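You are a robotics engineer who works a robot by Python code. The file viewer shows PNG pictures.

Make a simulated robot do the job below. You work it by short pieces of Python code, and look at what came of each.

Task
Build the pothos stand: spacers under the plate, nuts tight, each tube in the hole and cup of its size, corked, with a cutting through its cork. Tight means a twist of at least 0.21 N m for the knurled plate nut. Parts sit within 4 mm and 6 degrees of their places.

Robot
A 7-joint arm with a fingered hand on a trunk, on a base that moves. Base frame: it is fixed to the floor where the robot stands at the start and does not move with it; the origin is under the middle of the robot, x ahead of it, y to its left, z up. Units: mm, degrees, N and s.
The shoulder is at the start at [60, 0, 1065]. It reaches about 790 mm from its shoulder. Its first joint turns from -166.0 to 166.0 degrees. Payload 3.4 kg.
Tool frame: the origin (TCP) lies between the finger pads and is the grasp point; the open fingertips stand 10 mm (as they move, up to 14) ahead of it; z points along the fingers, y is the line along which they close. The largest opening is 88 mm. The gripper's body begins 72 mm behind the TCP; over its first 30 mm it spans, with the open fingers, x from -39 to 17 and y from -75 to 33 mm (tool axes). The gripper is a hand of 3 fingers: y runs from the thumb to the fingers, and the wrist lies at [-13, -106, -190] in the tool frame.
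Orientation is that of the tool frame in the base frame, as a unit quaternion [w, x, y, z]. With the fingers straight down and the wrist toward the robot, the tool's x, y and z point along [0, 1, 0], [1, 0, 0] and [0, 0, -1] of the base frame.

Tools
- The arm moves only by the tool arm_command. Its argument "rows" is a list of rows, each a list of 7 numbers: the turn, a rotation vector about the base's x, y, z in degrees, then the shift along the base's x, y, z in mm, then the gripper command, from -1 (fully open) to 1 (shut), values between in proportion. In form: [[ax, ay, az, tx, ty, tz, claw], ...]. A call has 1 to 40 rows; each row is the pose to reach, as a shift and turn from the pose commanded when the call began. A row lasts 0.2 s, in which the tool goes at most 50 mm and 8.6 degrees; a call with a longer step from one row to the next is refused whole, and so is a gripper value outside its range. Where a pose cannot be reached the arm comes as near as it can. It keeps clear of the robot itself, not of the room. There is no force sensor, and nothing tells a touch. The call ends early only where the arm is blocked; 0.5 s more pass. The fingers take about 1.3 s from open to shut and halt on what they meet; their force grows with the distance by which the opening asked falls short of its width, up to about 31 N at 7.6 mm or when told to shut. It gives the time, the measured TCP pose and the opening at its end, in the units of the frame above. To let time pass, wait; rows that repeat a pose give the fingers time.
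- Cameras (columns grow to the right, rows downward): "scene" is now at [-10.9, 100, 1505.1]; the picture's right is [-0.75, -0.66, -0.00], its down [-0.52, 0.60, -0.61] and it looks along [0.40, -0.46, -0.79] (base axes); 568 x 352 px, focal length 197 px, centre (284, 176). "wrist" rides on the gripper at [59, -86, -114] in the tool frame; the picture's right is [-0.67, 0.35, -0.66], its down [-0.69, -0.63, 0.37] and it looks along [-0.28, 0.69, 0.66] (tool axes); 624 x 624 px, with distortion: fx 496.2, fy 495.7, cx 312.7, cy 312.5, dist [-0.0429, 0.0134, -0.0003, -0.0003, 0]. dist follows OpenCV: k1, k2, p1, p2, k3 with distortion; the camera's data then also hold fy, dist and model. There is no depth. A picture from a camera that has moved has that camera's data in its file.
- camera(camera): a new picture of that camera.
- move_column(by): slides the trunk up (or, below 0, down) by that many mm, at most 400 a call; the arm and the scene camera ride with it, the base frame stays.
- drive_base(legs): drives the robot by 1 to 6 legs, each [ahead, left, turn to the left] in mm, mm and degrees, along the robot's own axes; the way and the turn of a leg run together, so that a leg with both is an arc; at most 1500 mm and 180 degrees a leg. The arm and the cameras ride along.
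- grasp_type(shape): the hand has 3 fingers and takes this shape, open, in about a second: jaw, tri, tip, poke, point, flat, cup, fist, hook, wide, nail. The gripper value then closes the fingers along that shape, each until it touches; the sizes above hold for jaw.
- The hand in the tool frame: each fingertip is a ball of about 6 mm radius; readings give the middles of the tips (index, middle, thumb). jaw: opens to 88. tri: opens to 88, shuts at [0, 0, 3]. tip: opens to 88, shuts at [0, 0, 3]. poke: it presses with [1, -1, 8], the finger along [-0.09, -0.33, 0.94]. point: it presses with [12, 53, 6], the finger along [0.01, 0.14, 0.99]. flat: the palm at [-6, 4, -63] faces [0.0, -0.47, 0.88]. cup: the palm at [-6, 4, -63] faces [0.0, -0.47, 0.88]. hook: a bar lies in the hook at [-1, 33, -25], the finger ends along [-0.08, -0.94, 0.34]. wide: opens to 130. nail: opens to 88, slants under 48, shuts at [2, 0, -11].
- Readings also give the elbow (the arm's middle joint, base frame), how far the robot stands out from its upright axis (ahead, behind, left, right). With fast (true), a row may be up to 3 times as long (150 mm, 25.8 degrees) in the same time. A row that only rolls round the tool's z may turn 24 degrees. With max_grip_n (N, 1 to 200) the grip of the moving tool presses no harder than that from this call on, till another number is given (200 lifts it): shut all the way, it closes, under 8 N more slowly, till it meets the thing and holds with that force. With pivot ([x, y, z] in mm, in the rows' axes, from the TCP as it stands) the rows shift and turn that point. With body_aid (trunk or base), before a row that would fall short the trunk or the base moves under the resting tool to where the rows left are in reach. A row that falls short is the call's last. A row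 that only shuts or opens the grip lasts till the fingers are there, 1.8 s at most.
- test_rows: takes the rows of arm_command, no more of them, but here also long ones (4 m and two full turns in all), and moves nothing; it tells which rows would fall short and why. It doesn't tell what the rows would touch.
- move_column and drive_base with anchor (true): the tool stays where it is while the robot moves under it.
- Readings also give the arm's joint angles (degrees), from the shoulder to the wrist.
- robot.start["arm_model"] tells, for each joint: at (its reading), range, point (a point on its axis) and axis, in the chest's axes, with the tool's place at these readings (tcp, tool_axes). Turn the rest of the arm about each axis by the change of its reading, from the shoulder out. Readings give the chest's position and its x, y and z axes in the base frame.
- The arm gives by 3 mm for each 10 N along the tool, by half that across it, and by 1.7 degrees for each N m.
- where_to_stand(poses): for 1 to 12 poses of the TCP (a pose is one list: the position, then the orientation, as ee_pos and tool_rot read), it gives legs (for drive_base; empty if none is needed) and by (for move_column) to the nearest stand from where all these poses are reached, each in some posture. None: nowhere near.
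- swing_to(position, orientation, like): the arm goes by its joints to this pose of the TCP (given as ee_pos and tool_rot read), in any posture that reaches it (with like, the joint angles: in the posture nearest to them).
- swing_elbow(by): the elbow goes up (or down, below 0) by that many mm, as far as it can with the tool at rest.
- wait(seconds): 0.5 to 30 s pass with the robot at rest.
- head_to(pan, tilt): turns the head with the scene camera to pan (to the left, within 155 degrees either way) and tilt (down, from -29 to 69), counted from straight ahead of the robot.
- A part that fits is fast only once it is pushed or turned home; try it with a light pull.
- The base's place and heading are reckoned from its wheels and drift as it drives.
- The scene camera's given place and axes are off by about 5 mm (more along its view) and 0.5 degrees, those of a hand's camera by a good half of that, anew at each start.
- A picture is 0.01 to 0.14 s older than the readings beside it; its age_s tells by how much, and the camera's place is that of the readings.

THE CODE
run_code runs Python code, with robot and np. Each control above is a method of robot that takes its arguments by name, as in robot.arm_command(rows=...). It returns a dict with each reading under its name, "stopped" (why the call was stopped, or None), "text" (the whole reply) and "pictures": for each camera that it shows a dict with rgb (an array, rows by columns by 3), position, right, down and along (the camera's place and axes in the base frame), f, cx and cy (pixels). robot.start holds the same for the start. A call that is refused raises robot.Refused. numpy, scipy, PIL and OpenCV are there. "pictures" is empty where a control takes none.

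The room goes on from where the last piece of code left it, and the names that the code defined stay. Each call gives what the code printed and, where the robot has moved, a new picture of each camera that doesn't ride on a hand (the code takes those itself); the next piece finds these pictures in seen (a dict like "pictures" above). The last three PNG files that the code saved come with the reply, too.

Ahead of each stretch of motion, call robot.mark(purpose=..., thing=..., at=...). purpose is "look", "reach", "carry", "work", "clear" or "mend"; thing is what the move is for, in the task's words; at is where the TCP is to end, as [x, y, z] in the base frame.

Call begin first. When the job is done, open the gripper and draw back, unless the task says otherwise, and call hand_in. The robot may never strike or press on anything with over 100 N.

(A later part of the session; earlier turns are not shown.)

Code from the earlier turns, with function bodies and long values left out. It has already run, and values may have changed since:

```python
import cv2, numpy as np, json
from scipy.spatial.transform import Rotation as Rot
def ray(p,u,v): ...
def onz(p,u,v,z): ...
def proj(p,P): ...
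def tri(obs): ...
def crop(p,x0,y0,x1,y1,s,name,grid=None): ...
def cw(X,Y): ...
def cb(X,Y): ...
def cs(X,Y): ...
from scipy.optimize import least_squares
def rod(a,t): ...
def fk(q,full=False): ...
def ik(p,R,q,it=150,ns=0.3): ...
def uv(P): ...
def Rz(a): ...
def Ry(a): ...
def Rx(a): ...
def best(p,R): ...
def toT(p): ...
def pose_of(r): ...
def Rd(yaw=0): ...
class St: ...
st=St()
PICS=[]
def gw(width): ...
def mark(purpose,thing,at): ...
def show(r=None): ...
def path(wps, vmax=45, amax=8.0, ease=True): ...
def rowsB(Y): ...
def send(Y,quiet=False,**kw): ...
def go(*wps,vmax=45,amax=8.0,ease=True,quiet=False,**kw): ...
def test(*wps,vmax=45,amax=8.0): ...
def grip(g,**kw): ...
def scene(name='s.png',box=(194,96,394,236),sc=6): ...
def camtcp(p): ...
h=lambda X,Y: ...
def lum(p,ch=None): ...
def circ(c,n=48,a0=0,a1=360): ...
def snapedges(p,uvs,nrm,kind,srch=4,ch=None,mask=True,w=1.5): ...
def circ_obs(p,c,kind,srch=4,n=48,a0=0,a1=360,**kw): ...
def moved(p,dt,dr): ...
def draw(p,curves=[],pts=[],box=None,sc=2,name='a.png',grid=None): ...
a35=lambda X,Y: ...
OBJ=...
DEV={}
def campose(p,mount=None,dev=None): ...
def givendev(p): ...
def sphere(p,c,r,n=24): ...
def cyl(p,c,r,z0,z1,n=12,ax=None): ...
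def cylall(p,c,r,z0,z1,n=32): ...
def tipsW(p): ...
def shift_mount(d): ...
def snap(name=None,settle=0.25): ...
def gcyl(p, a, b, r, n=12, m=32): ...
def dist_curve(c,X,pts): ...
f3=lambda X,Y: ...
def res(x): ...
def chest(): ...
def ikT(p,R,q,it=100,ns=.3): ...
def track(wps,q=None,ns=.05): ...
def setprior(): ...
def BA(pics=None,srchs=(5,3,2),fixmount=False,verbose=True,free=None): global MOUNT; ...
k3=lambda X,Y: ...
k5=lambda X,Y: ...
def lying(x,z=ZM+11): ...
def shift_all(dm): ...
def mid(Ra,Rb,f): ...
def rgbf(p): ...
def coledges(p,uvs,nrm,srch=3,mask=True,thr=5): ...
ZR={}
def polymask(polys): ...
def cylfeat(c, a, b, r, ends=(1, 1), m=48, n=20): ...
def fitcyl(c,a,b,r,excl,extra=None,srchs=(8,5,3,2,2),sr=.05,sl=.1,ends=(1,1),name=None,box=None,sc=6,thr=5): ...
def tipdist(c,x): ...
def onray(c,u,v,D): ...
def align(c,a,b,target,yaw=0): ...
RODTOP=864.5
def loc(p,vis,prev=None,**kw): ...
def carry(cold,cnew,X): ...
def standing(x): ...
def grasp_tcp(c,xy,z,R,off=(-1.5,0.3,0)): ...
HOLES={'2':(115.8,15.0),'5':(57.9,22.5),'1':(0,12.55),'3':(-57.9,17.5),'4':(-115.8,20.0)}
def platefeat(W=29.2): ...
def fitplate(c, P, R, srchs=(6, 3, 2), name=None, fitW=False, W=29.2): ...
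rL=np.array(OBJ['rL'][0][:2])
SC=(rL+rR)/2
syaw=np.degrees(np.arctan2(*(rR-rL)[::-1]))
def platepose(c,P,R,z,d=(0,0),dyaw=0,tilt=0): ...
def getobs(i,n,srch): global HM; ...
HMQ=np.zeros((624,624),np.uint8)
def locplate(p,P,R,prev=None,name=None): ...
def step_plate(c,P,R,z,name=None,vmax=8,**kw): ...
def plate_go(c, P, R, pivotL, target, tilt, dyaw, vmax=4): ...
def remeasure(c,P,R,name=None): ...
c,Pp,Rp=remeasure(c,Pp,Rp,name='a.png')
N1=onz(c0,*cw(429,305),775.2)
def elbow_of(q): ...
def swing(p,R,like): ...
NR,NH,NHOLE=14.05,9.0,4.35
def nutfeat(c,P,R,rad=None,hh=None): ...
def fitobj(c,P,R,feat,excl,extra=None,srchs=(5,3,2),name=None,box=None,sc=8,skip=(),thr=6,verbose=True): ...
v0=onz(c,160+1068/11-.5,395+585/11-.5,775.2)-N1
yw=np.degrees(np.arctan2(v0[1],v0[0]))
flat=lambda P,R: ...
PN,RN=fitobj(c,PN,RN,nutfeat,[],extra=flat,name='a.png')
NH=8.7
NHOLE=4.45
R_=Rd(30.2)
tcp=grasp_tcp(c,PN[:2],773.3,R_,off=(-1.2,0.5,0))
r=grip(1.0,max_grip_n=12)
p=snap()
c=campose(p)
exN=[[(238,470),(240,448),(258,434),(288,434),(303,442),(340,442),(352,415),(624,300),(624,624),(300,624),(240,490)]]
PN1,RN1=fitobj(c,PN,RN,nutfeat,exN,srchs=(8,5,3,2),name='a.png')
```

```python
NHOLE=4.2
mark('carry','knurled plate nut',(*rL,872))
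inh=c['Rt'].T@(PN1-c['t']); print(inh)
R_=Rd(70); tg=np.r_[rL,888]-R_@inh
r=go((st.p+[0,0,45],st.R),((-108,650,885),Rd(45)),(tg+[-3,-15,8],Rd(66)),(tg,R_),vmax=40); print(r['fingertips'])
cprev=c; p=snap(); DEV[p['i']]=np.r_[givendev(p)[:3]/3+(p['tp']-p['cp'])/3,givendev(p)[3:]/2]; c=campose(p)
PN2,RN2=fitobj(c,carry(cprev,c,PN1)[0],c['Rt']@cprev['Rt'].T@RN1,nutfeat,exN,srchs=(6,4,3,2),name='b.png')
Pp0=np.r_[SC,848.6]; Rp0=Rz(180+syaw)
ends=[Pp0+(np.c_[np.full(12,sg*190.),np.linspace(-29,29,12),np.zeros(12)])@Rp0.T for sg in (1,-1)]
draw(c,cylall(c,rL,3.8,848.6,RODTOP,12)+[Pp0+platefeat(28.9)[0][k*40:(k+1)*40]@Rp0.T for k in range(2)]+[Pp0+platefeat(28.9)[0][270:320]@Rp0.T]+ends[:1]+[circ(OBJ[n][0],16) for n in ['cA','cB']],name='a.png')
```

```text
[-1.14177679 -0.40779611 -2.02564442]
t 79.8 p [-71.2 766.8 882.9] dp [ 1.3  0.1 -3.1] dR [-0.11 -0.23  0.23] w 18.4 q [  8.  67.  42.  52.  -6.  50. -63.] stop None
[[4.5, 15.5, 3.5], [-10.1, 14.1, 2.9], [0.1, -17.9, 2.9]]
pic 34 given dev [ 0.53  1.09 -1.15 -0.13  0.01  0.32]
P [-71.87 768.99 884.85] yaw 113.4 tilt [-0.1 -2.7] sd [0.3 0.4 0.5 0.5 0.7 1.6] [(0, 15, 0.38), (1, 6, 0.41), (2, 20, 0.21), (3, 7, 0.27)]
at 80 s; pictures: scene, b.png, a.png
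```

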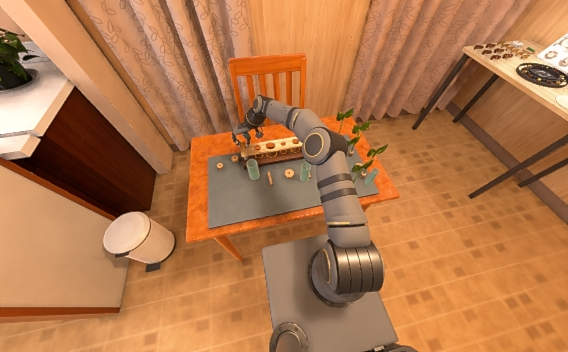

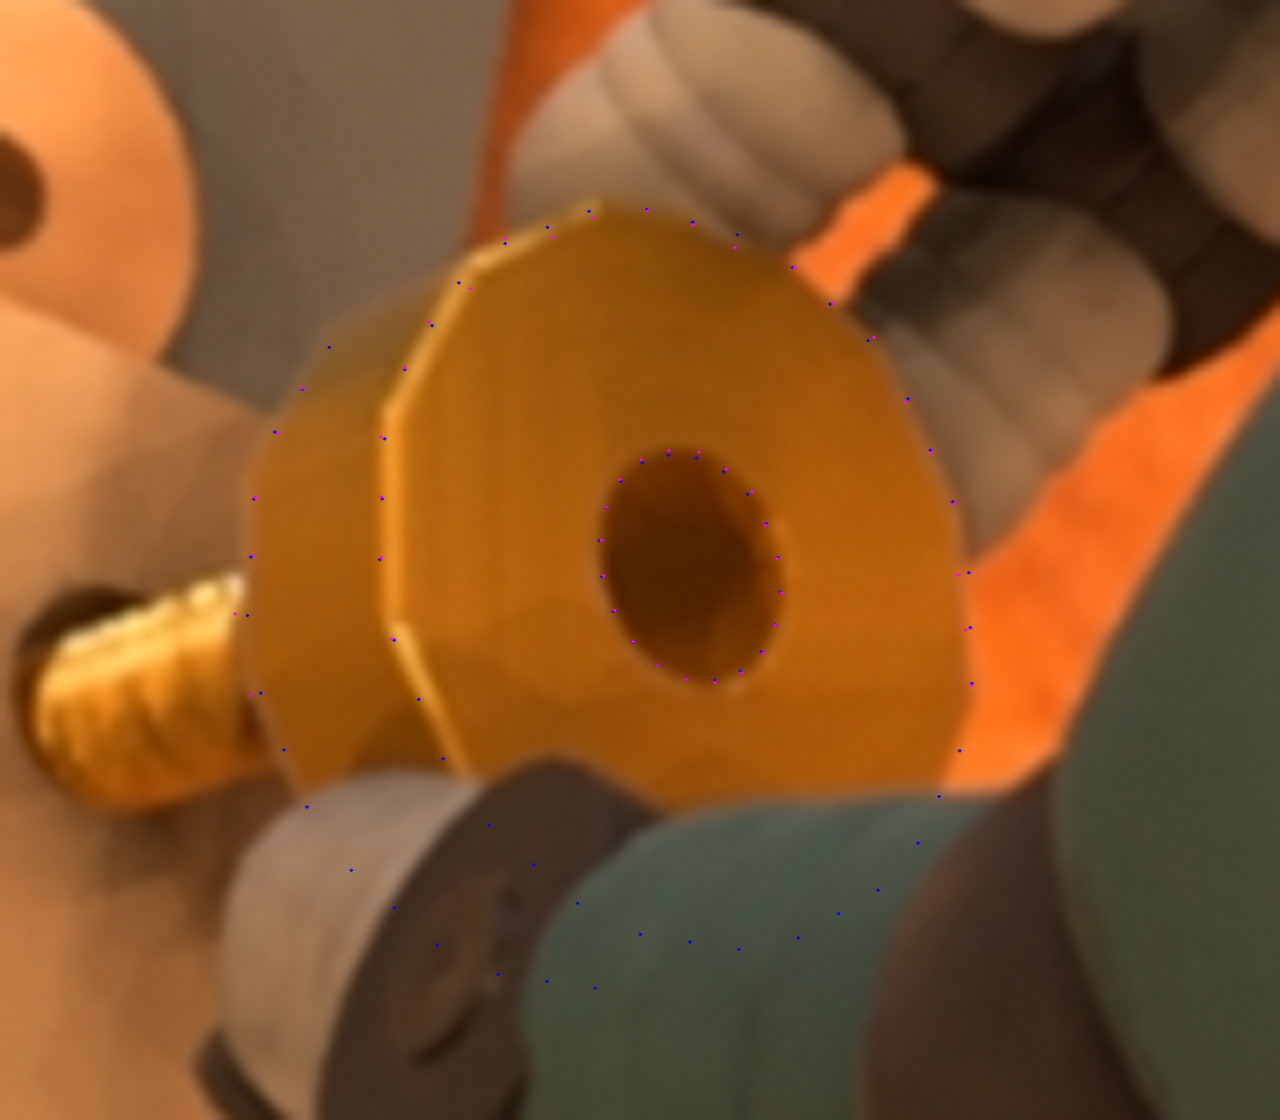

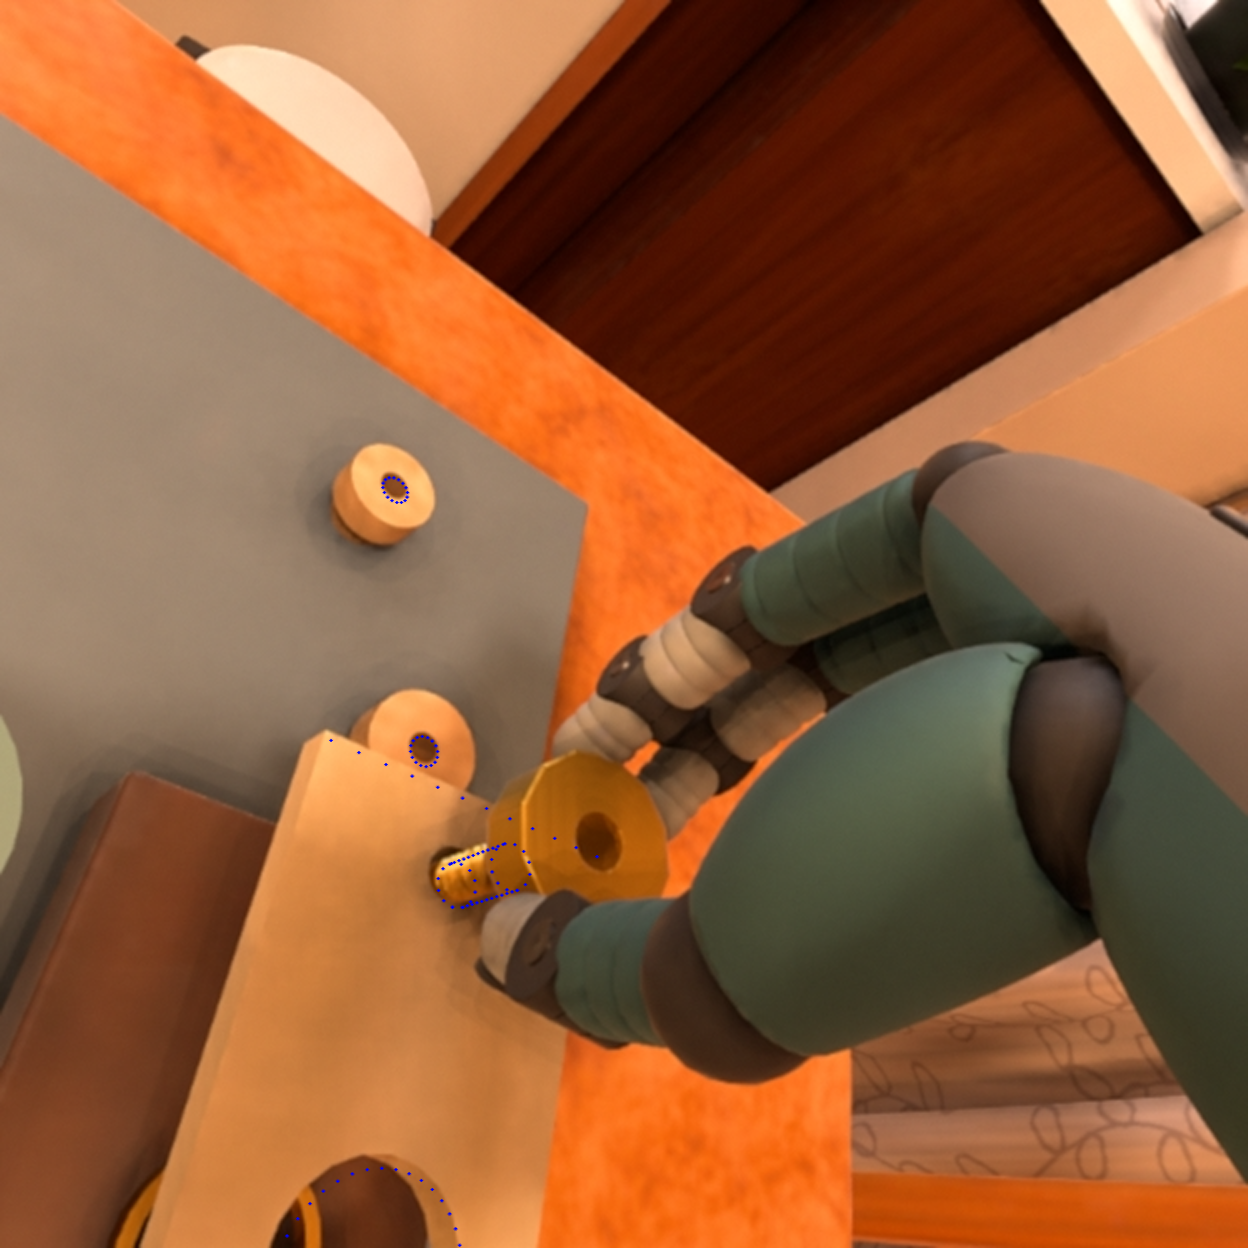

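```python
p31=PICS[31]; DEV[31]=DEV[30].copy(); p31['sig']=1.5
c31=campose(p31); P_,R_=fitplate(c31,Pp,Rp,srchs=(8,5,3),W=28.9)
c31,PL,RL=locplate(p31,P_,R_)
for n,(x_,r_) in HOLES.items(): OBJ['pq'+n]=[[*(PL+x_*RL[:,0]),r_],'in']
def line_obs(p,A,Bp,srch,n=24):
    t=np.linspace(0,1,n)[:,None]; X=A+(Bp-A)*t; q=proj(p,X); T=proj(p,X+.001*(Bp-A))-q; T/=np.linalg.norm(T,axis=1)[:,None]; N=np.c_[T[:,1],-T[:,0]]
    E,ok,b=coledges(p,q,N,srch,thr=10); ok&=((X-p['position'])@p['along']>40); return X[ok],E[ok],N[ok]
p=PICS[34]; p['mask']=HMQ|polymask([[(240,400),(280,370),(340,380),(340,460),(240,460)]]); p['sig']=1.5
ZR[(34,'rL')]=(850,857)
c=loc(p,['cA','cB','pq2','rL'],34,srchs=(7,4,2))
draw(c,cylall(c,rL,3.8,848.6,RODTOP,12)+[PL+platefeat(28.9)[0][k*40:(k+1)*40]@RL.T for k in range(2)]+[PL+platefeat(28.9)[0][270:320]@RL.T]+[circ(OBJ[n][0],16) for n in ['cA','cB']],name='a.png',box=(100,200,360,624),sc=3)
```

```text
P [101.46 764.86 849.12] yaw 179.45 z-axis [-0.03 -0.44] W 28.9 ends [-73.1 766.5 849. ] [276.1 763.2 849.2]
  sd [0.03 0.05 0.09 0.1  0.05 0.03 0.  ] [(0, 17, 0.27), (1, 39, 0.26), (2, 39, 0.17), (4, 26, 0.17), (5, 25, 0.08), (6, 64, 0.04)]
dev 31 [ 1.11  1.91  1.22 -0.    0.04  0.21] given [ 1.18  3.14  2.51 -0.01  0.19  0.1 ]
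cup5 [ 45.  765.9 795.4  24.5]  [(31, 16, 0.21)]
cup3 [160.9 764.6 795.4  19.4]  [(31, 9, 0.25)]
P [102.19 764.91 848.23] yaw 179.4 z-axis [-0.02 -0.48] W 28.9 ends [-72.4 766.7 848.2] [276.8 763.1 848.3]
  sd [0.03 0.05 0.09 0.1  0.05 0.03 0.  ] [(0, 16, 0.21), (1, 37, 0.25), (2, 40, 0.17), (4, 26, 0.17), (5, 25, 0.09), (6, 64, 0.04)]
L err [-0.68 -0.82] R err [-0.68 -0.01] bottom z 840.2 840.3
dev 34 [ 1.67  0.95 -1.79 -0.05  0.06  0.11] given [ 0.53  1.09 -1.15 -0.13  0.01  0.32]
cB [-125.9  787.4  783.6    4. ]  [(34, 12, 0.25)]
rL [-71.8 767.6 819.7   3.8]  [(34, 21, 0.61)]
cA [-196.9  759.9  782.9    3.9]  [(34, 12, 0.18)]
pq2 [-13.6 766.1 848.2  15. ]  [(34, 19, 0.27)]
at 80 s; pictures: a.png
```

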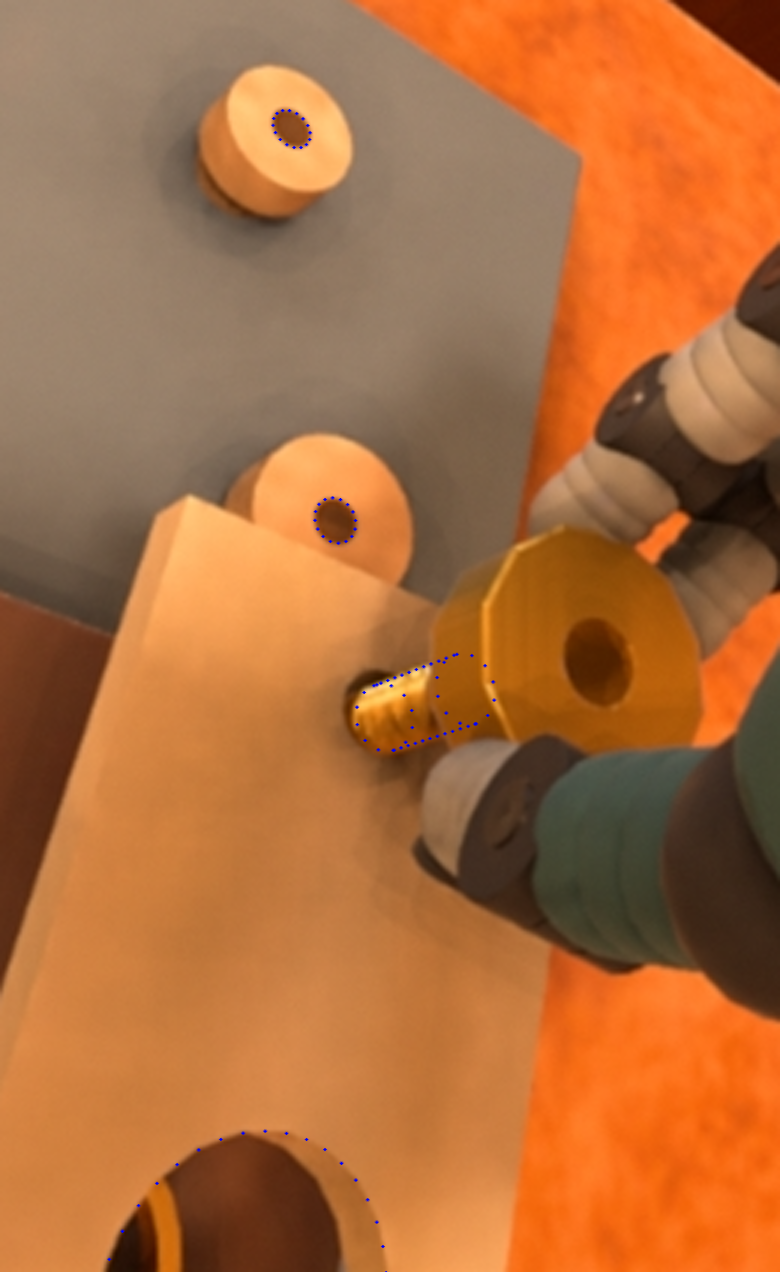

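```python
def tipc(c):
    T=tipsW(c); return T
def nutextra(c):
    T=tipsW(c)
    def f(P,R):
        d=(T-P)@R; rr=np.linalg.norm(d[:,:2],axis=1); return np.r_[(rr[:2].mean()-rr[2])/.8]
    return f
for ex_f in (None,nutextra(c)):
    PN2,RN2=fitobj(c,c['t']+c['Rt']@inh,Rz(113.5),nutfeat,exN,extra=ex_f,srchs=(5,3,2),name='b.png')
    d=(tipsW(c)-PN2)@RN2; print(np.linalg.norm(d[:,:2],axis=1).round(1),d[:,2].round(1),(c['Rt'].T@(PN2-c['t'])).round(2))
print(rL)
```

```text
P [-70.79 769.46 884.57] yaw 114.1 tilt [-0.2 -2.8] sd [0.3 0.4 0.5 0.5 0.7 1.5] [(0, 15, 0.49), (1, 6, 0.42), (2, 20, 0.15), (3, 6, 0.21)]
[16.2 15.8 18.6] [-3.8 -3.9 -3. ] [-1.74  0.54 -0.38]
P [-70.05 768.28 886.1 ] yaw 116.5 tilt [-0.9 -1.7] sd [0.2 0.3 0.4 0.5 0.6 1.4] [(0, 13, 0.34), (1, 7, 0.58), (2, 20, 0.09), (3, 7, 0.06)]
[17.  17.3 17.4] [-5.1 -5.  -4.9] [-0.88 -0.56 -1.92]
[-71.77035524 767.62656779]
at 80 s; pictures: b.png
```

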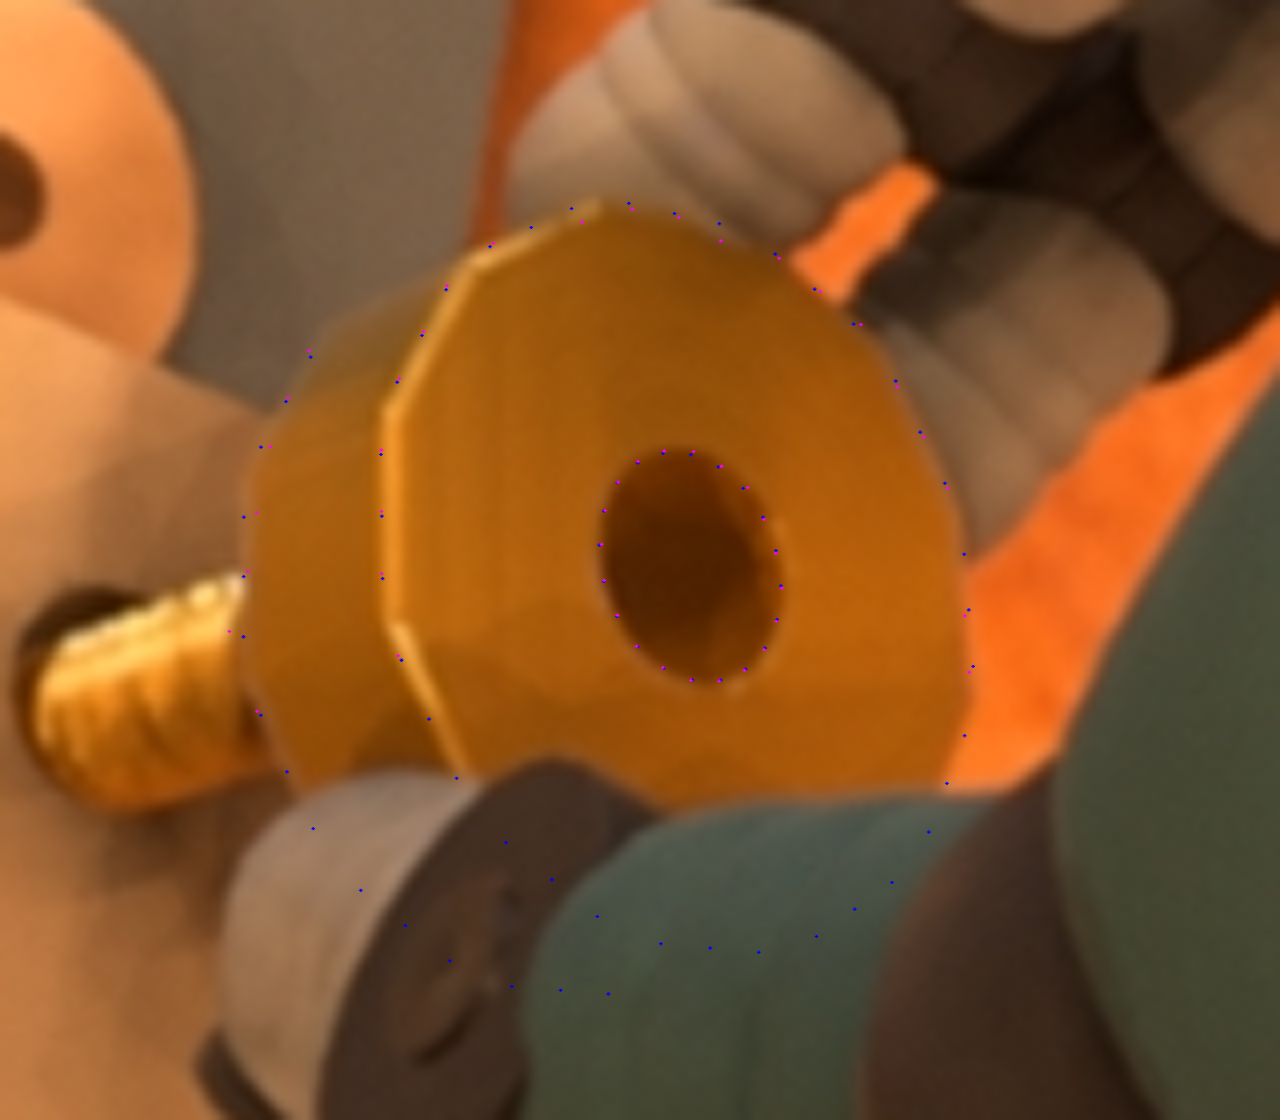

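```python
axn=RN2[:,2]*.6+np.array([0,0,.4]); axn/=np.linalg.norm(axn)
pp,RR=align(c,PN2-12*axn,PN2,[*rL,867.5]); print(pp-st.p)
go((pp,RR),(pp+[0,0,-7],RR),vmax=3.5)
def nutlook(c,P,R,vis,name='b.png',rod=None,ex=None,sig=1.5,use_tips=True):
    p=snap(); p['sig']=sig; p['mask']=HMQ|polymask([[(225,400),(280,365),(340,380),(340,470),(225,470)]]); DEV[p['i']]=DEV[c['i']].copy()
    cn=loc(p,vis,p['i'],srchs=(6,4,2),verbose=False)
    Pn,Rn=fitobj(cn,carry(c,cn,P)[0],cn['Rt']@c['Rt'].T@R,nutfeat,ex or exN,extra=nutextra(cn) if use_tips else None,srchs=(6,4,3,2),name=name)
    print('dev',DEV[p['i']].round(2),'in hand',(cn['Rt'].T@(Pn-cn['t'])).round(2))
    return cn,Pn,Rn
c,PN3,RN3=nutlook(c,PN2,RN2,['cA','cB','pq2'])
```

```text
[-1.73879787 -0.68481752 -6.57972408]
t 81.1 p [-74.9 767.3 875.2] dp [-0.6  1.3  2.8] dR [0.18 0.03 0.13] w 18.4 q [  8.  69.  42.  51.  -6.  50. -63.] stop None
pic 35 given dev [-0.84  1.95  4.86  0.11  0.27  0.2 ]
P [-73.85 766.46 877.76] yaw 117.0 tilt [-1.1  0.1] sd [0.2 0.3 0.4 0.5 0.6 1.5] [(0, 13, 0.23), (1, 6, 0.43), (2, 20, 0.12), (3, 3, 0.12)]
dev [-0.27  0.82  2.48  0.08  0.19  0.03] in hand [ 0.16 -0.76 -2.89]
at 81 s; pictures: scene, b.png
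```

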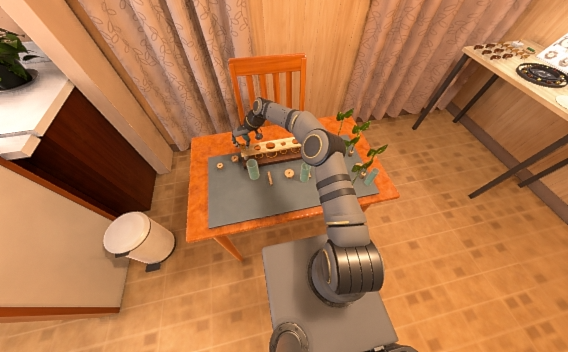

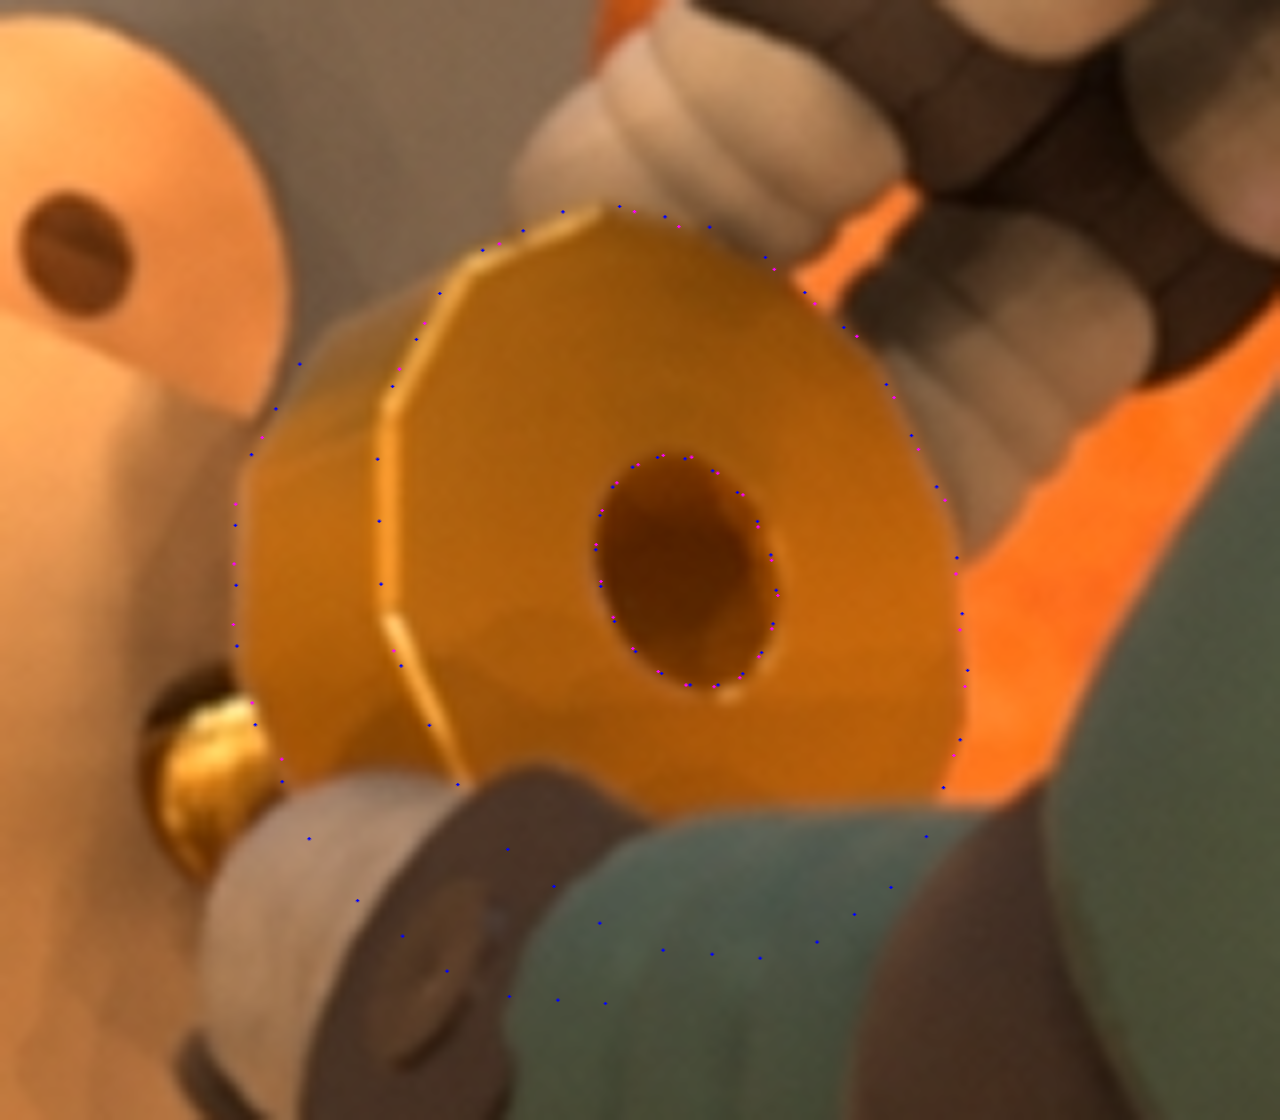

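```python
go((st.p+[0.3,0.1,3.2],st.R),(st.p+[2.4,1.2,3.2],st.R),vmax=1.5)
c,PN3,RN3=nutlook(c,PN3,RN3,['cA','cB','pq2']); print(PN3[:2]-rL)
```

```text
t 82.5 p [-72.2 767.8 874.1] dp [-0.3  0.6 -1.5] dR [0.06 0.03 0.13] w 18.7 q [  8.  68.  42.  51.  -5.  50. -64.] stop None
pic 36 given dev [-0.09  0.68  0.16  0.1   0.19  0.17]
P [-71.02 767.05 878.19] yaw 116.0 tilt [-0.2  1.2] sd [0.2 0.2 0.3 0.5 0.6 1.4] [(0, 12, 0.33), (1, 7, 0.15), (2, 20, 0.11), (3, 4, 0.03)]
dev [-0.06  0.15 -0.09  0.07  0.19  0.04] in hand [ 0.03 -0.95 -2.69]
[ 0.74758023 -0.57532145]
at 82 s; pictures: scene, b.png
```

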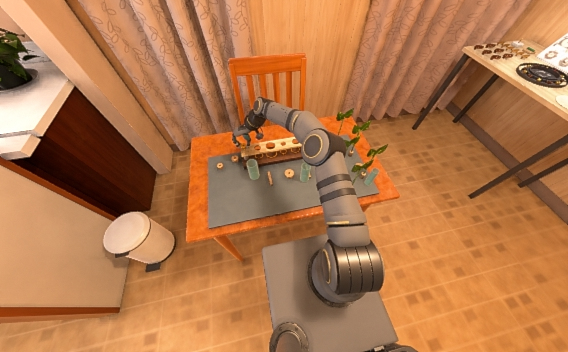

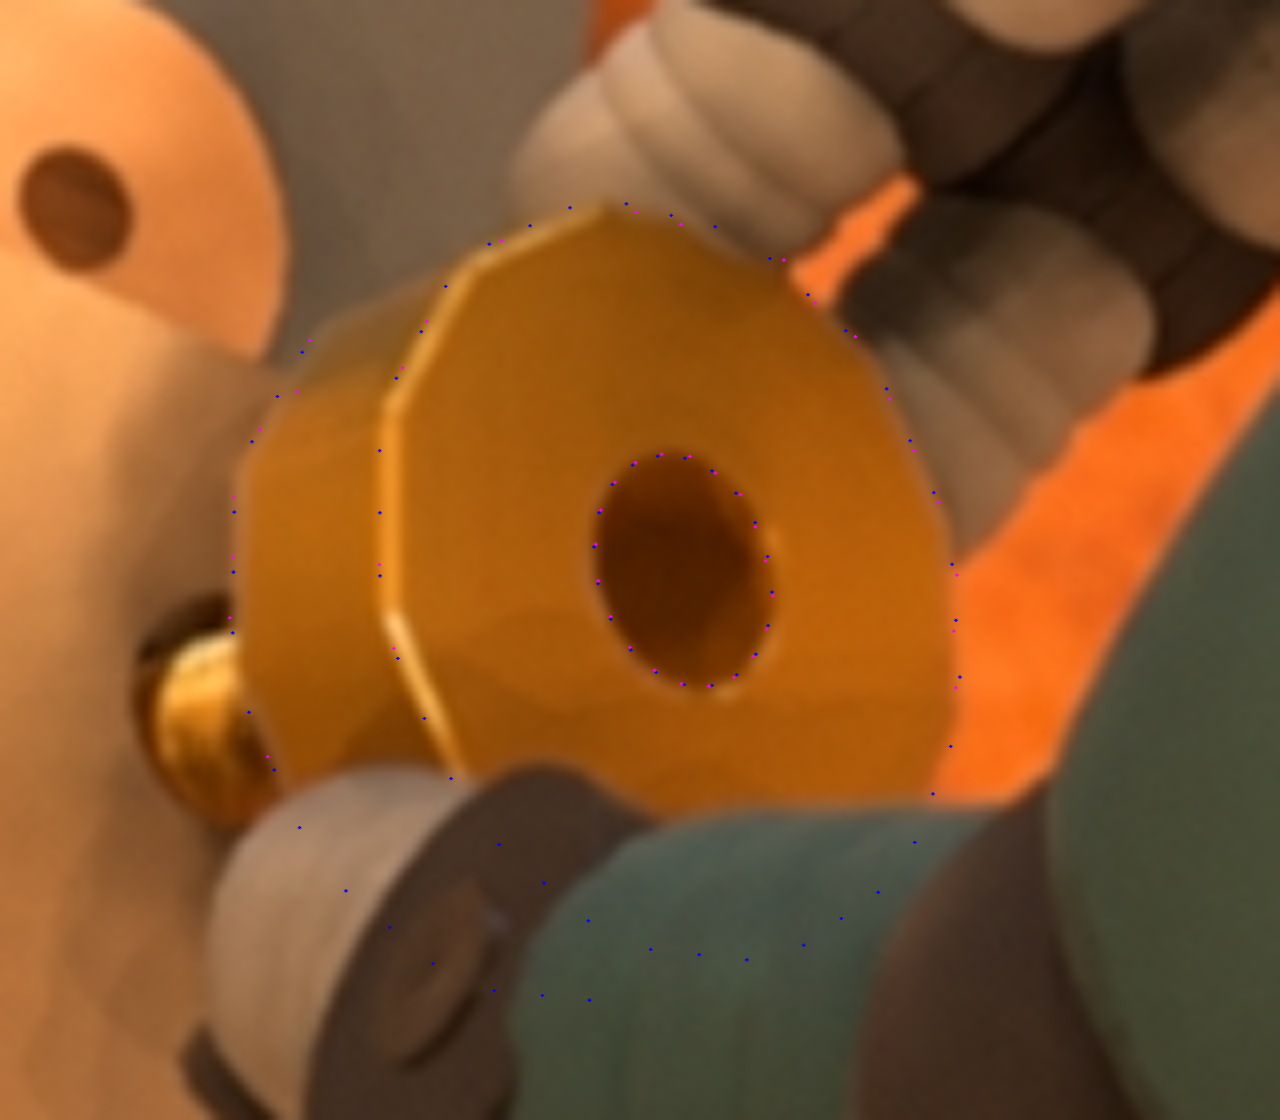

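```python
c10=campose(PICS[10]); zz=np.linspace(855,875,201); q=proj(c10,np.c_[np.tile(rL,(201,1)),zz]); k=np.argmin(np.linalg.norm(q-[150.2,389.8],axis=1)); print('rod top',zz[k],q[k])
go((st.p+[-0.4,0.6,-0.5],st.R),(st.p+[-0.4,0.6,-3],st.R),vmax=1.2)
c,PN3,RN3=nutlook(c,PN3,RN3,['cA','cB','pq2']); print(PN3[:2]-rL)
```

```text
rod top 864.0 [149.57640888 391.42150329]
t 83.9 p [-72.  768.5 872.8] dp [0.3 0.7 0.2] dR [0.06 0.03 0.13] w 18.7 q [  8.  69.  42.  50.  -6.  51. -64.] stop None
pic 37 given dev [-0.44  0.77  1.09  0.13  0.18  0.21]
P [-71.12 768.28 875.46] yaw 117.0 tilt [-0.2  1.9] sd [0.2 0.2 0.4 0.4 0.6 1.3] [(0, 11, 0.35), (1, 7, 0.24), (2, 20, 0.13), (3, 8, 0.08)]
dev [0.4  0.56 0.47 0.1  0.21 0.03] in hand [-0.14 -0.73 -2.4 ]
[0.65095234 0.6554885 ]
at 84 s; pictures: scene, b.png
```

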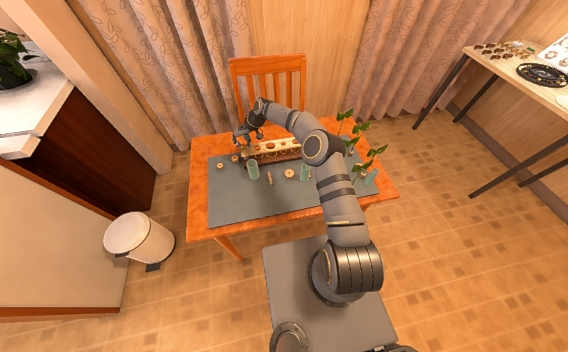

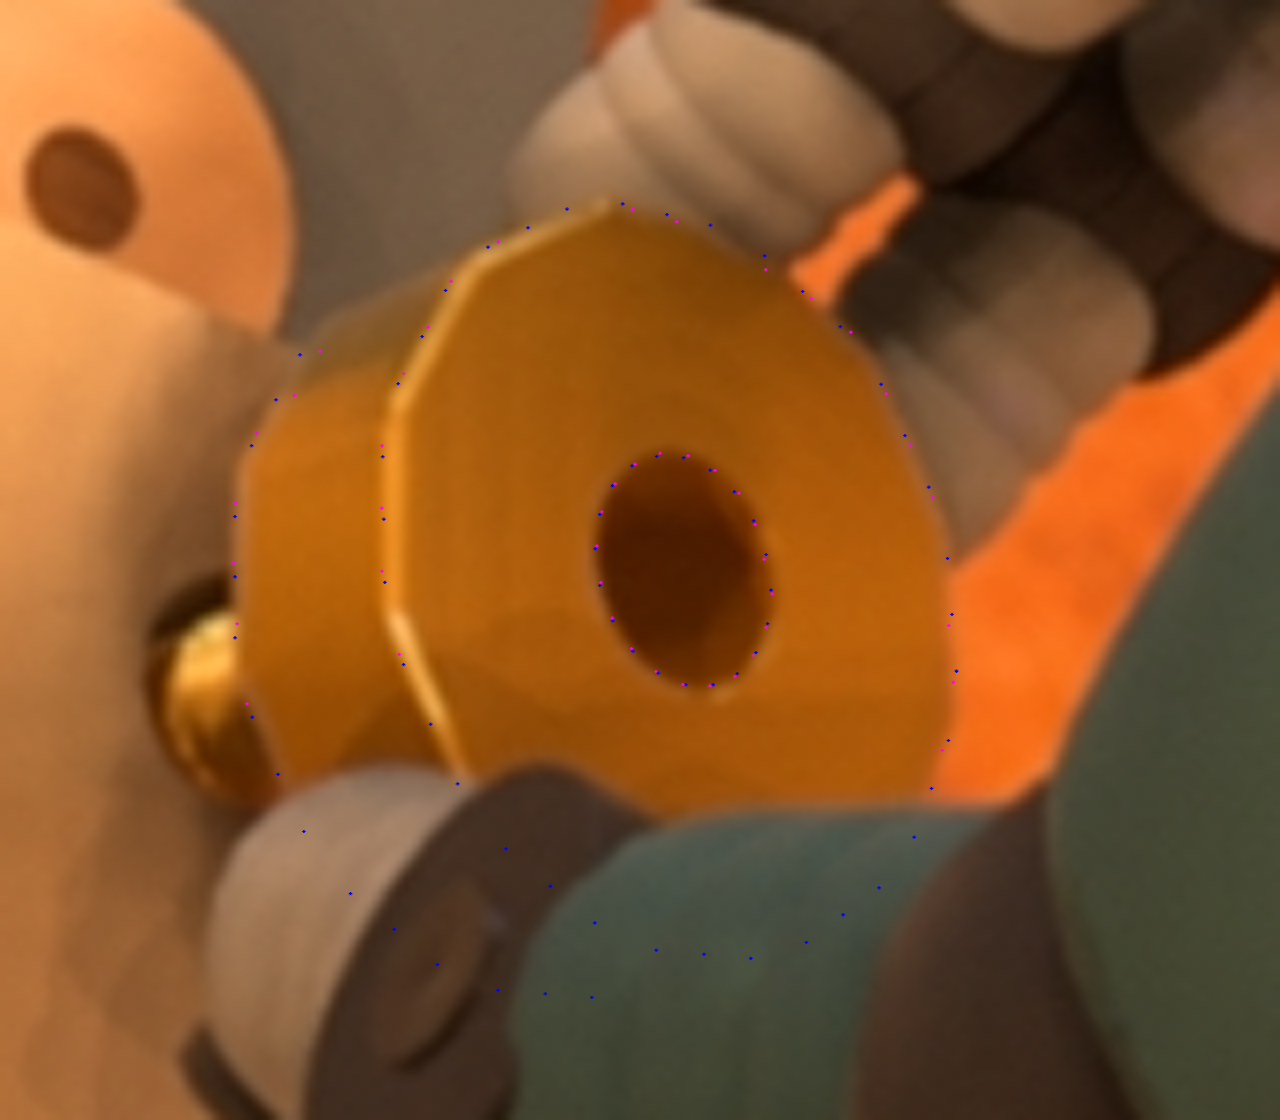

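```python
go((st.p+[-0.4,-0.4,-4],st.R),vmax=1.6)
c,PN3,RN3=nutlook(c,PN3,RN3,['cA','cB','pq2']); print(PN3[:2]-rL)
```

```text
t 84.9 p [-74.2 767.7 868.7] dp [-1.5  0.3  0.1] dR [0.06 0.03 0.13] w 18.6 q [  8.  69.  42.  50.  -6.  50. -64.] stop None
pic 38 given dev [-0.41  0.46  1.58  0.11  0.19  0.2 ]
P [-71.78 768.01 871.98] yaw 117.8 tilt [0.1 3. ] sd [0.2 0.2 0.4 0.4 0.6 1.4] [(0, 10, 0.26), (1, 6, 0.24), (2, 20, 0.18), (3, 6, 0.11)]
dev [0.03 0.48 0.92 0.08 0.21 0.  ] in hand [-0.36 -0.76 -2.47]
[-0.01443374  0.37877197]
at 85 s; pictures: scene, b.png
```

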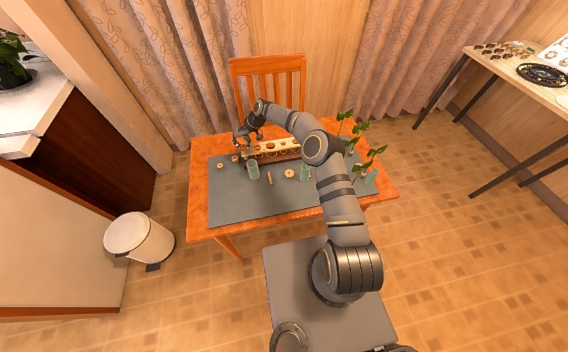

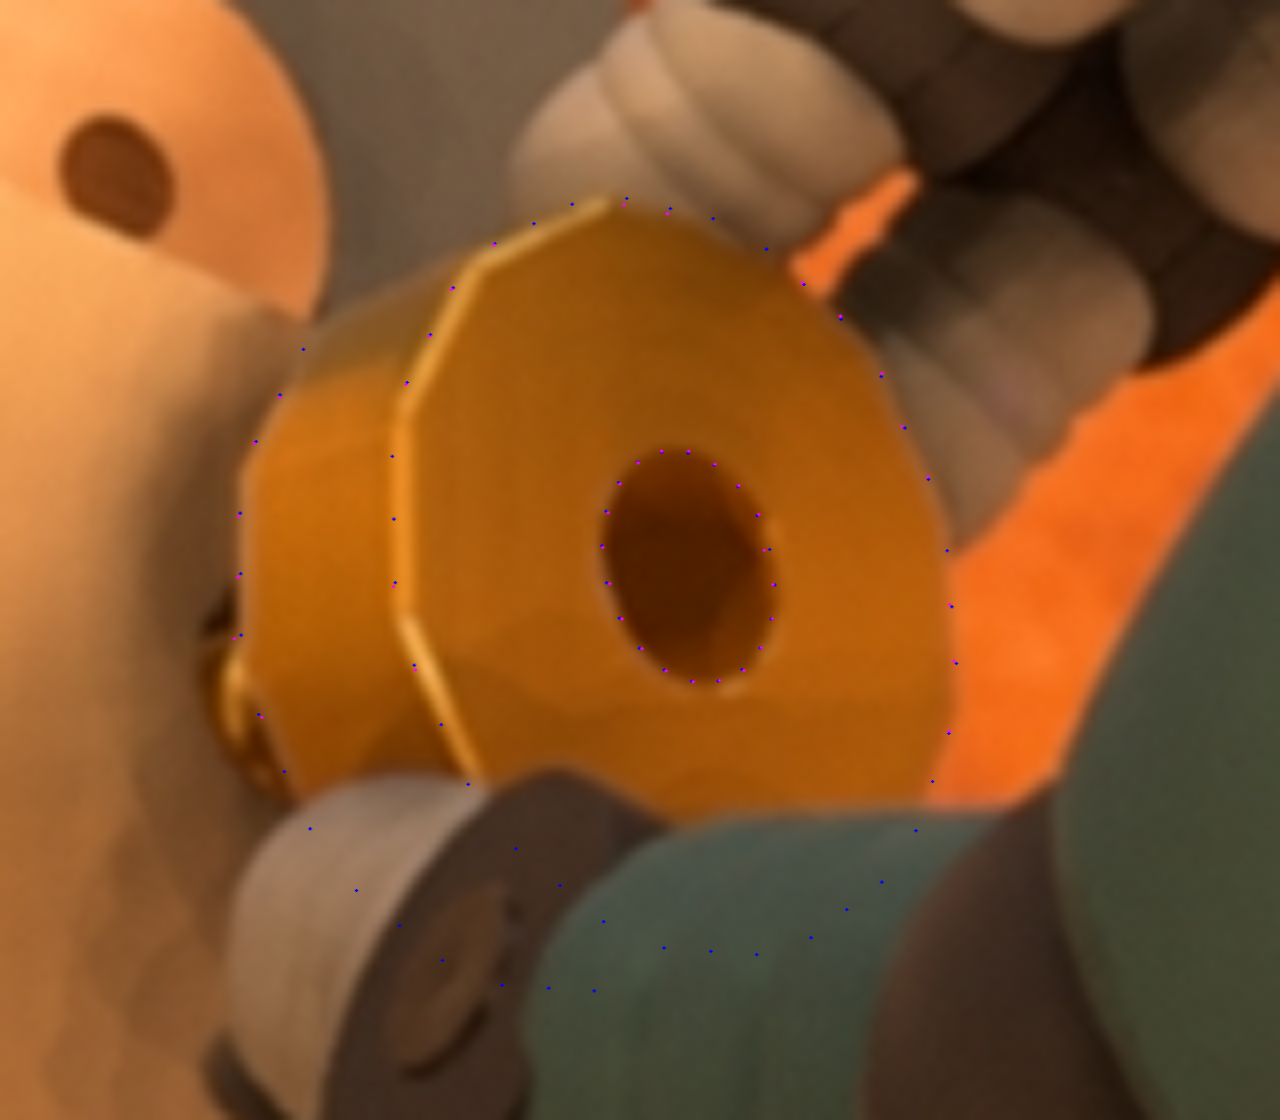

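```python
axn=RN3[:,2]*.8+np.array([0,0,.2]); axn/=np.linalg.norm(axn)
pp,RR=align(c,PN3-8*axn,PN3,[*rL,PN3[2]-8-5]); print(pp-st.p)
go((pp,RR),vmax=1.8,amax=1)
c,PN3,RN3=nutlook(c,PN3,RN3,['cA','cB','pq2']); print(PN3[:2]-rL)
```

```text
[ 0.01921513 -0.27395459 -5.00450742]
t 86.2 p [-72.9 767.1 863.7] dp [-0.2 -0.   0.1] dR [ 0.04 -0.15  0.22] w 18.6 q [  9.  68.  42.  55.  -6.  46. -65.] stop None
pic 39 given dev [ 0.2   1.5   1.42 -0.05  0.15  0.15]
P [-71.12 766.91 867.06] yaw 120.4 tilt [0.8 2.1] sd [0.2 0.3 0.4 0.5 0.7 1.7] [(0, 12, 0.39), (1, 7, 0.54), (2, 20, 0.15), (3, 7, 1.15)]
dev [ 0.44 -0.04  0.47 -0.04  0.16  0.04] in hand [-0.26 -1.05 -3.02]
[ 0.6492157  -0.71514566]
at 86 s; pictures: scene, b.png
```

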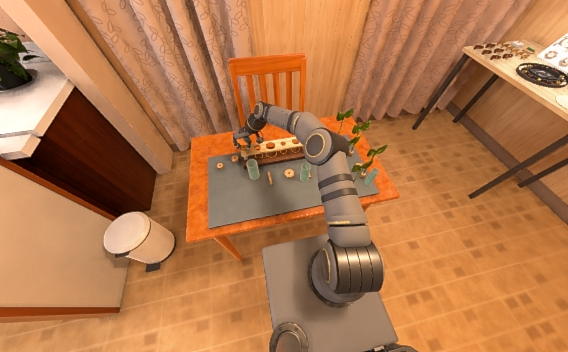

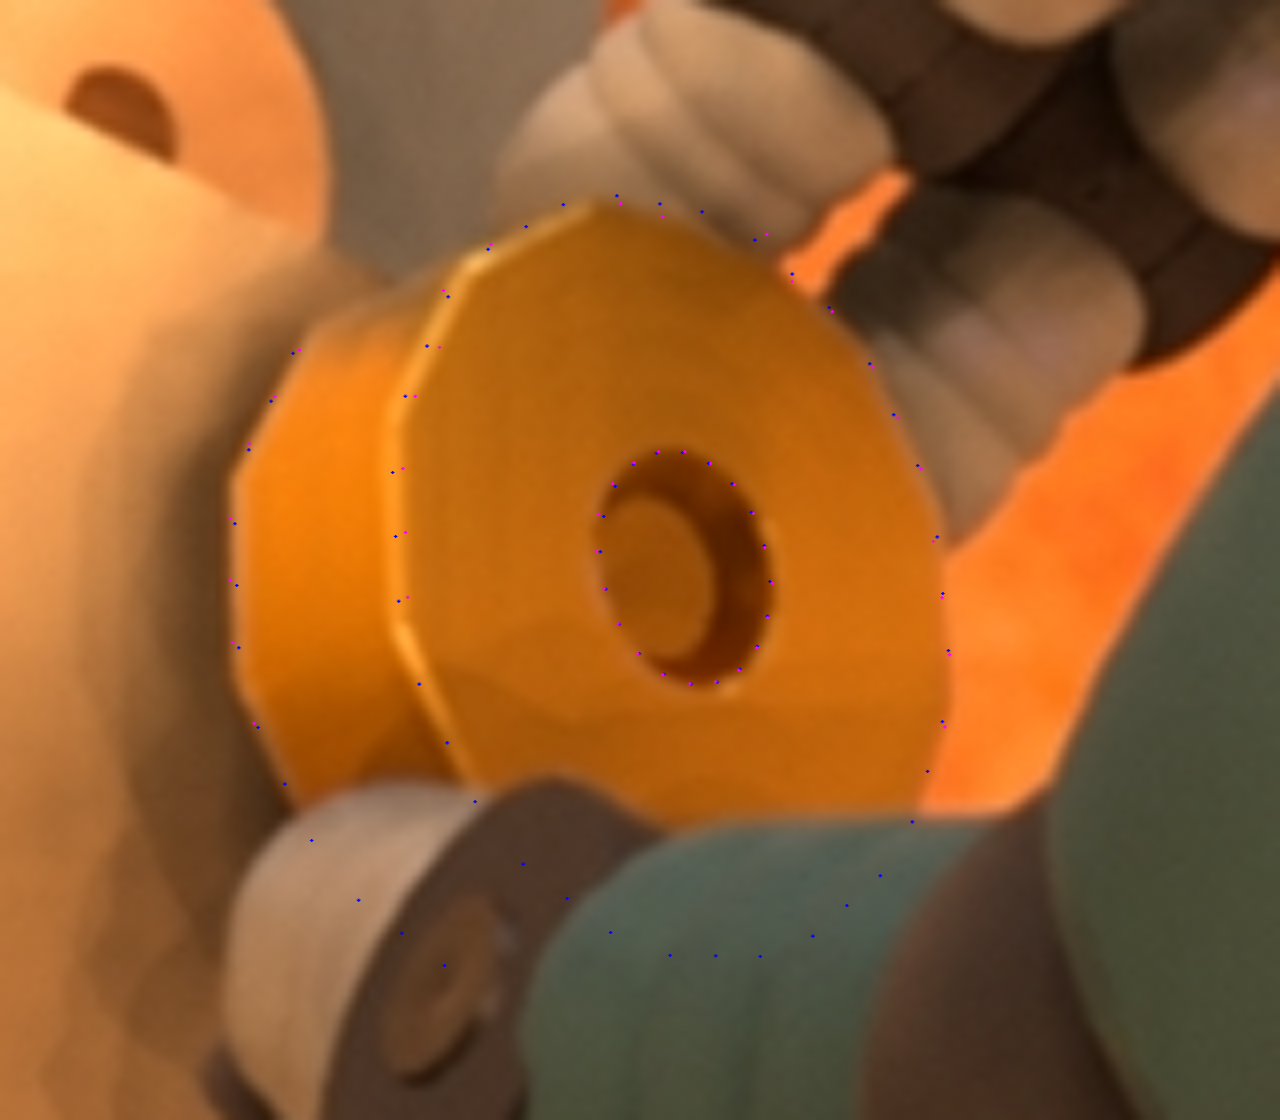

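```python
go((st.p+[-0.3,0.2,-5],st.R),vmax=1.8)
c,PN3,RN3=nutlook(c,PN3,RN3,['cA','pq2'],use_tips=False); print(PN3[:2]-rL)
```

```text
t 87.2 p [-72.5 766.8 863.1] dp [ 0.4 -0.5  4.5] dR [0.26 0.09 0.12] w 19.2 q [  9.  68.  42.  55.  -6.  46. -65.] stop None
pic 40 given dev [1.38 0.7  4.48 0.15 0.21 0.14]
P [-71.03 766.88 867.1 ] yaw 119.9 tilt [-0.2  1.2] sd [0.2 0.4 0.5 0.5 0.6 1.5] [(0, 12, 0.36), (1, 7, 0.18), (2, 20, 0.14), (3, 6, 0.85)]
dev [ 0.57  0.45  4.08  0.1   0.23 -0.02] in hand [ 0.29 -1.5  -4.47]
[ 0.73609292 -0.74922405]
at 87 s; pictures: scene, b.png
```

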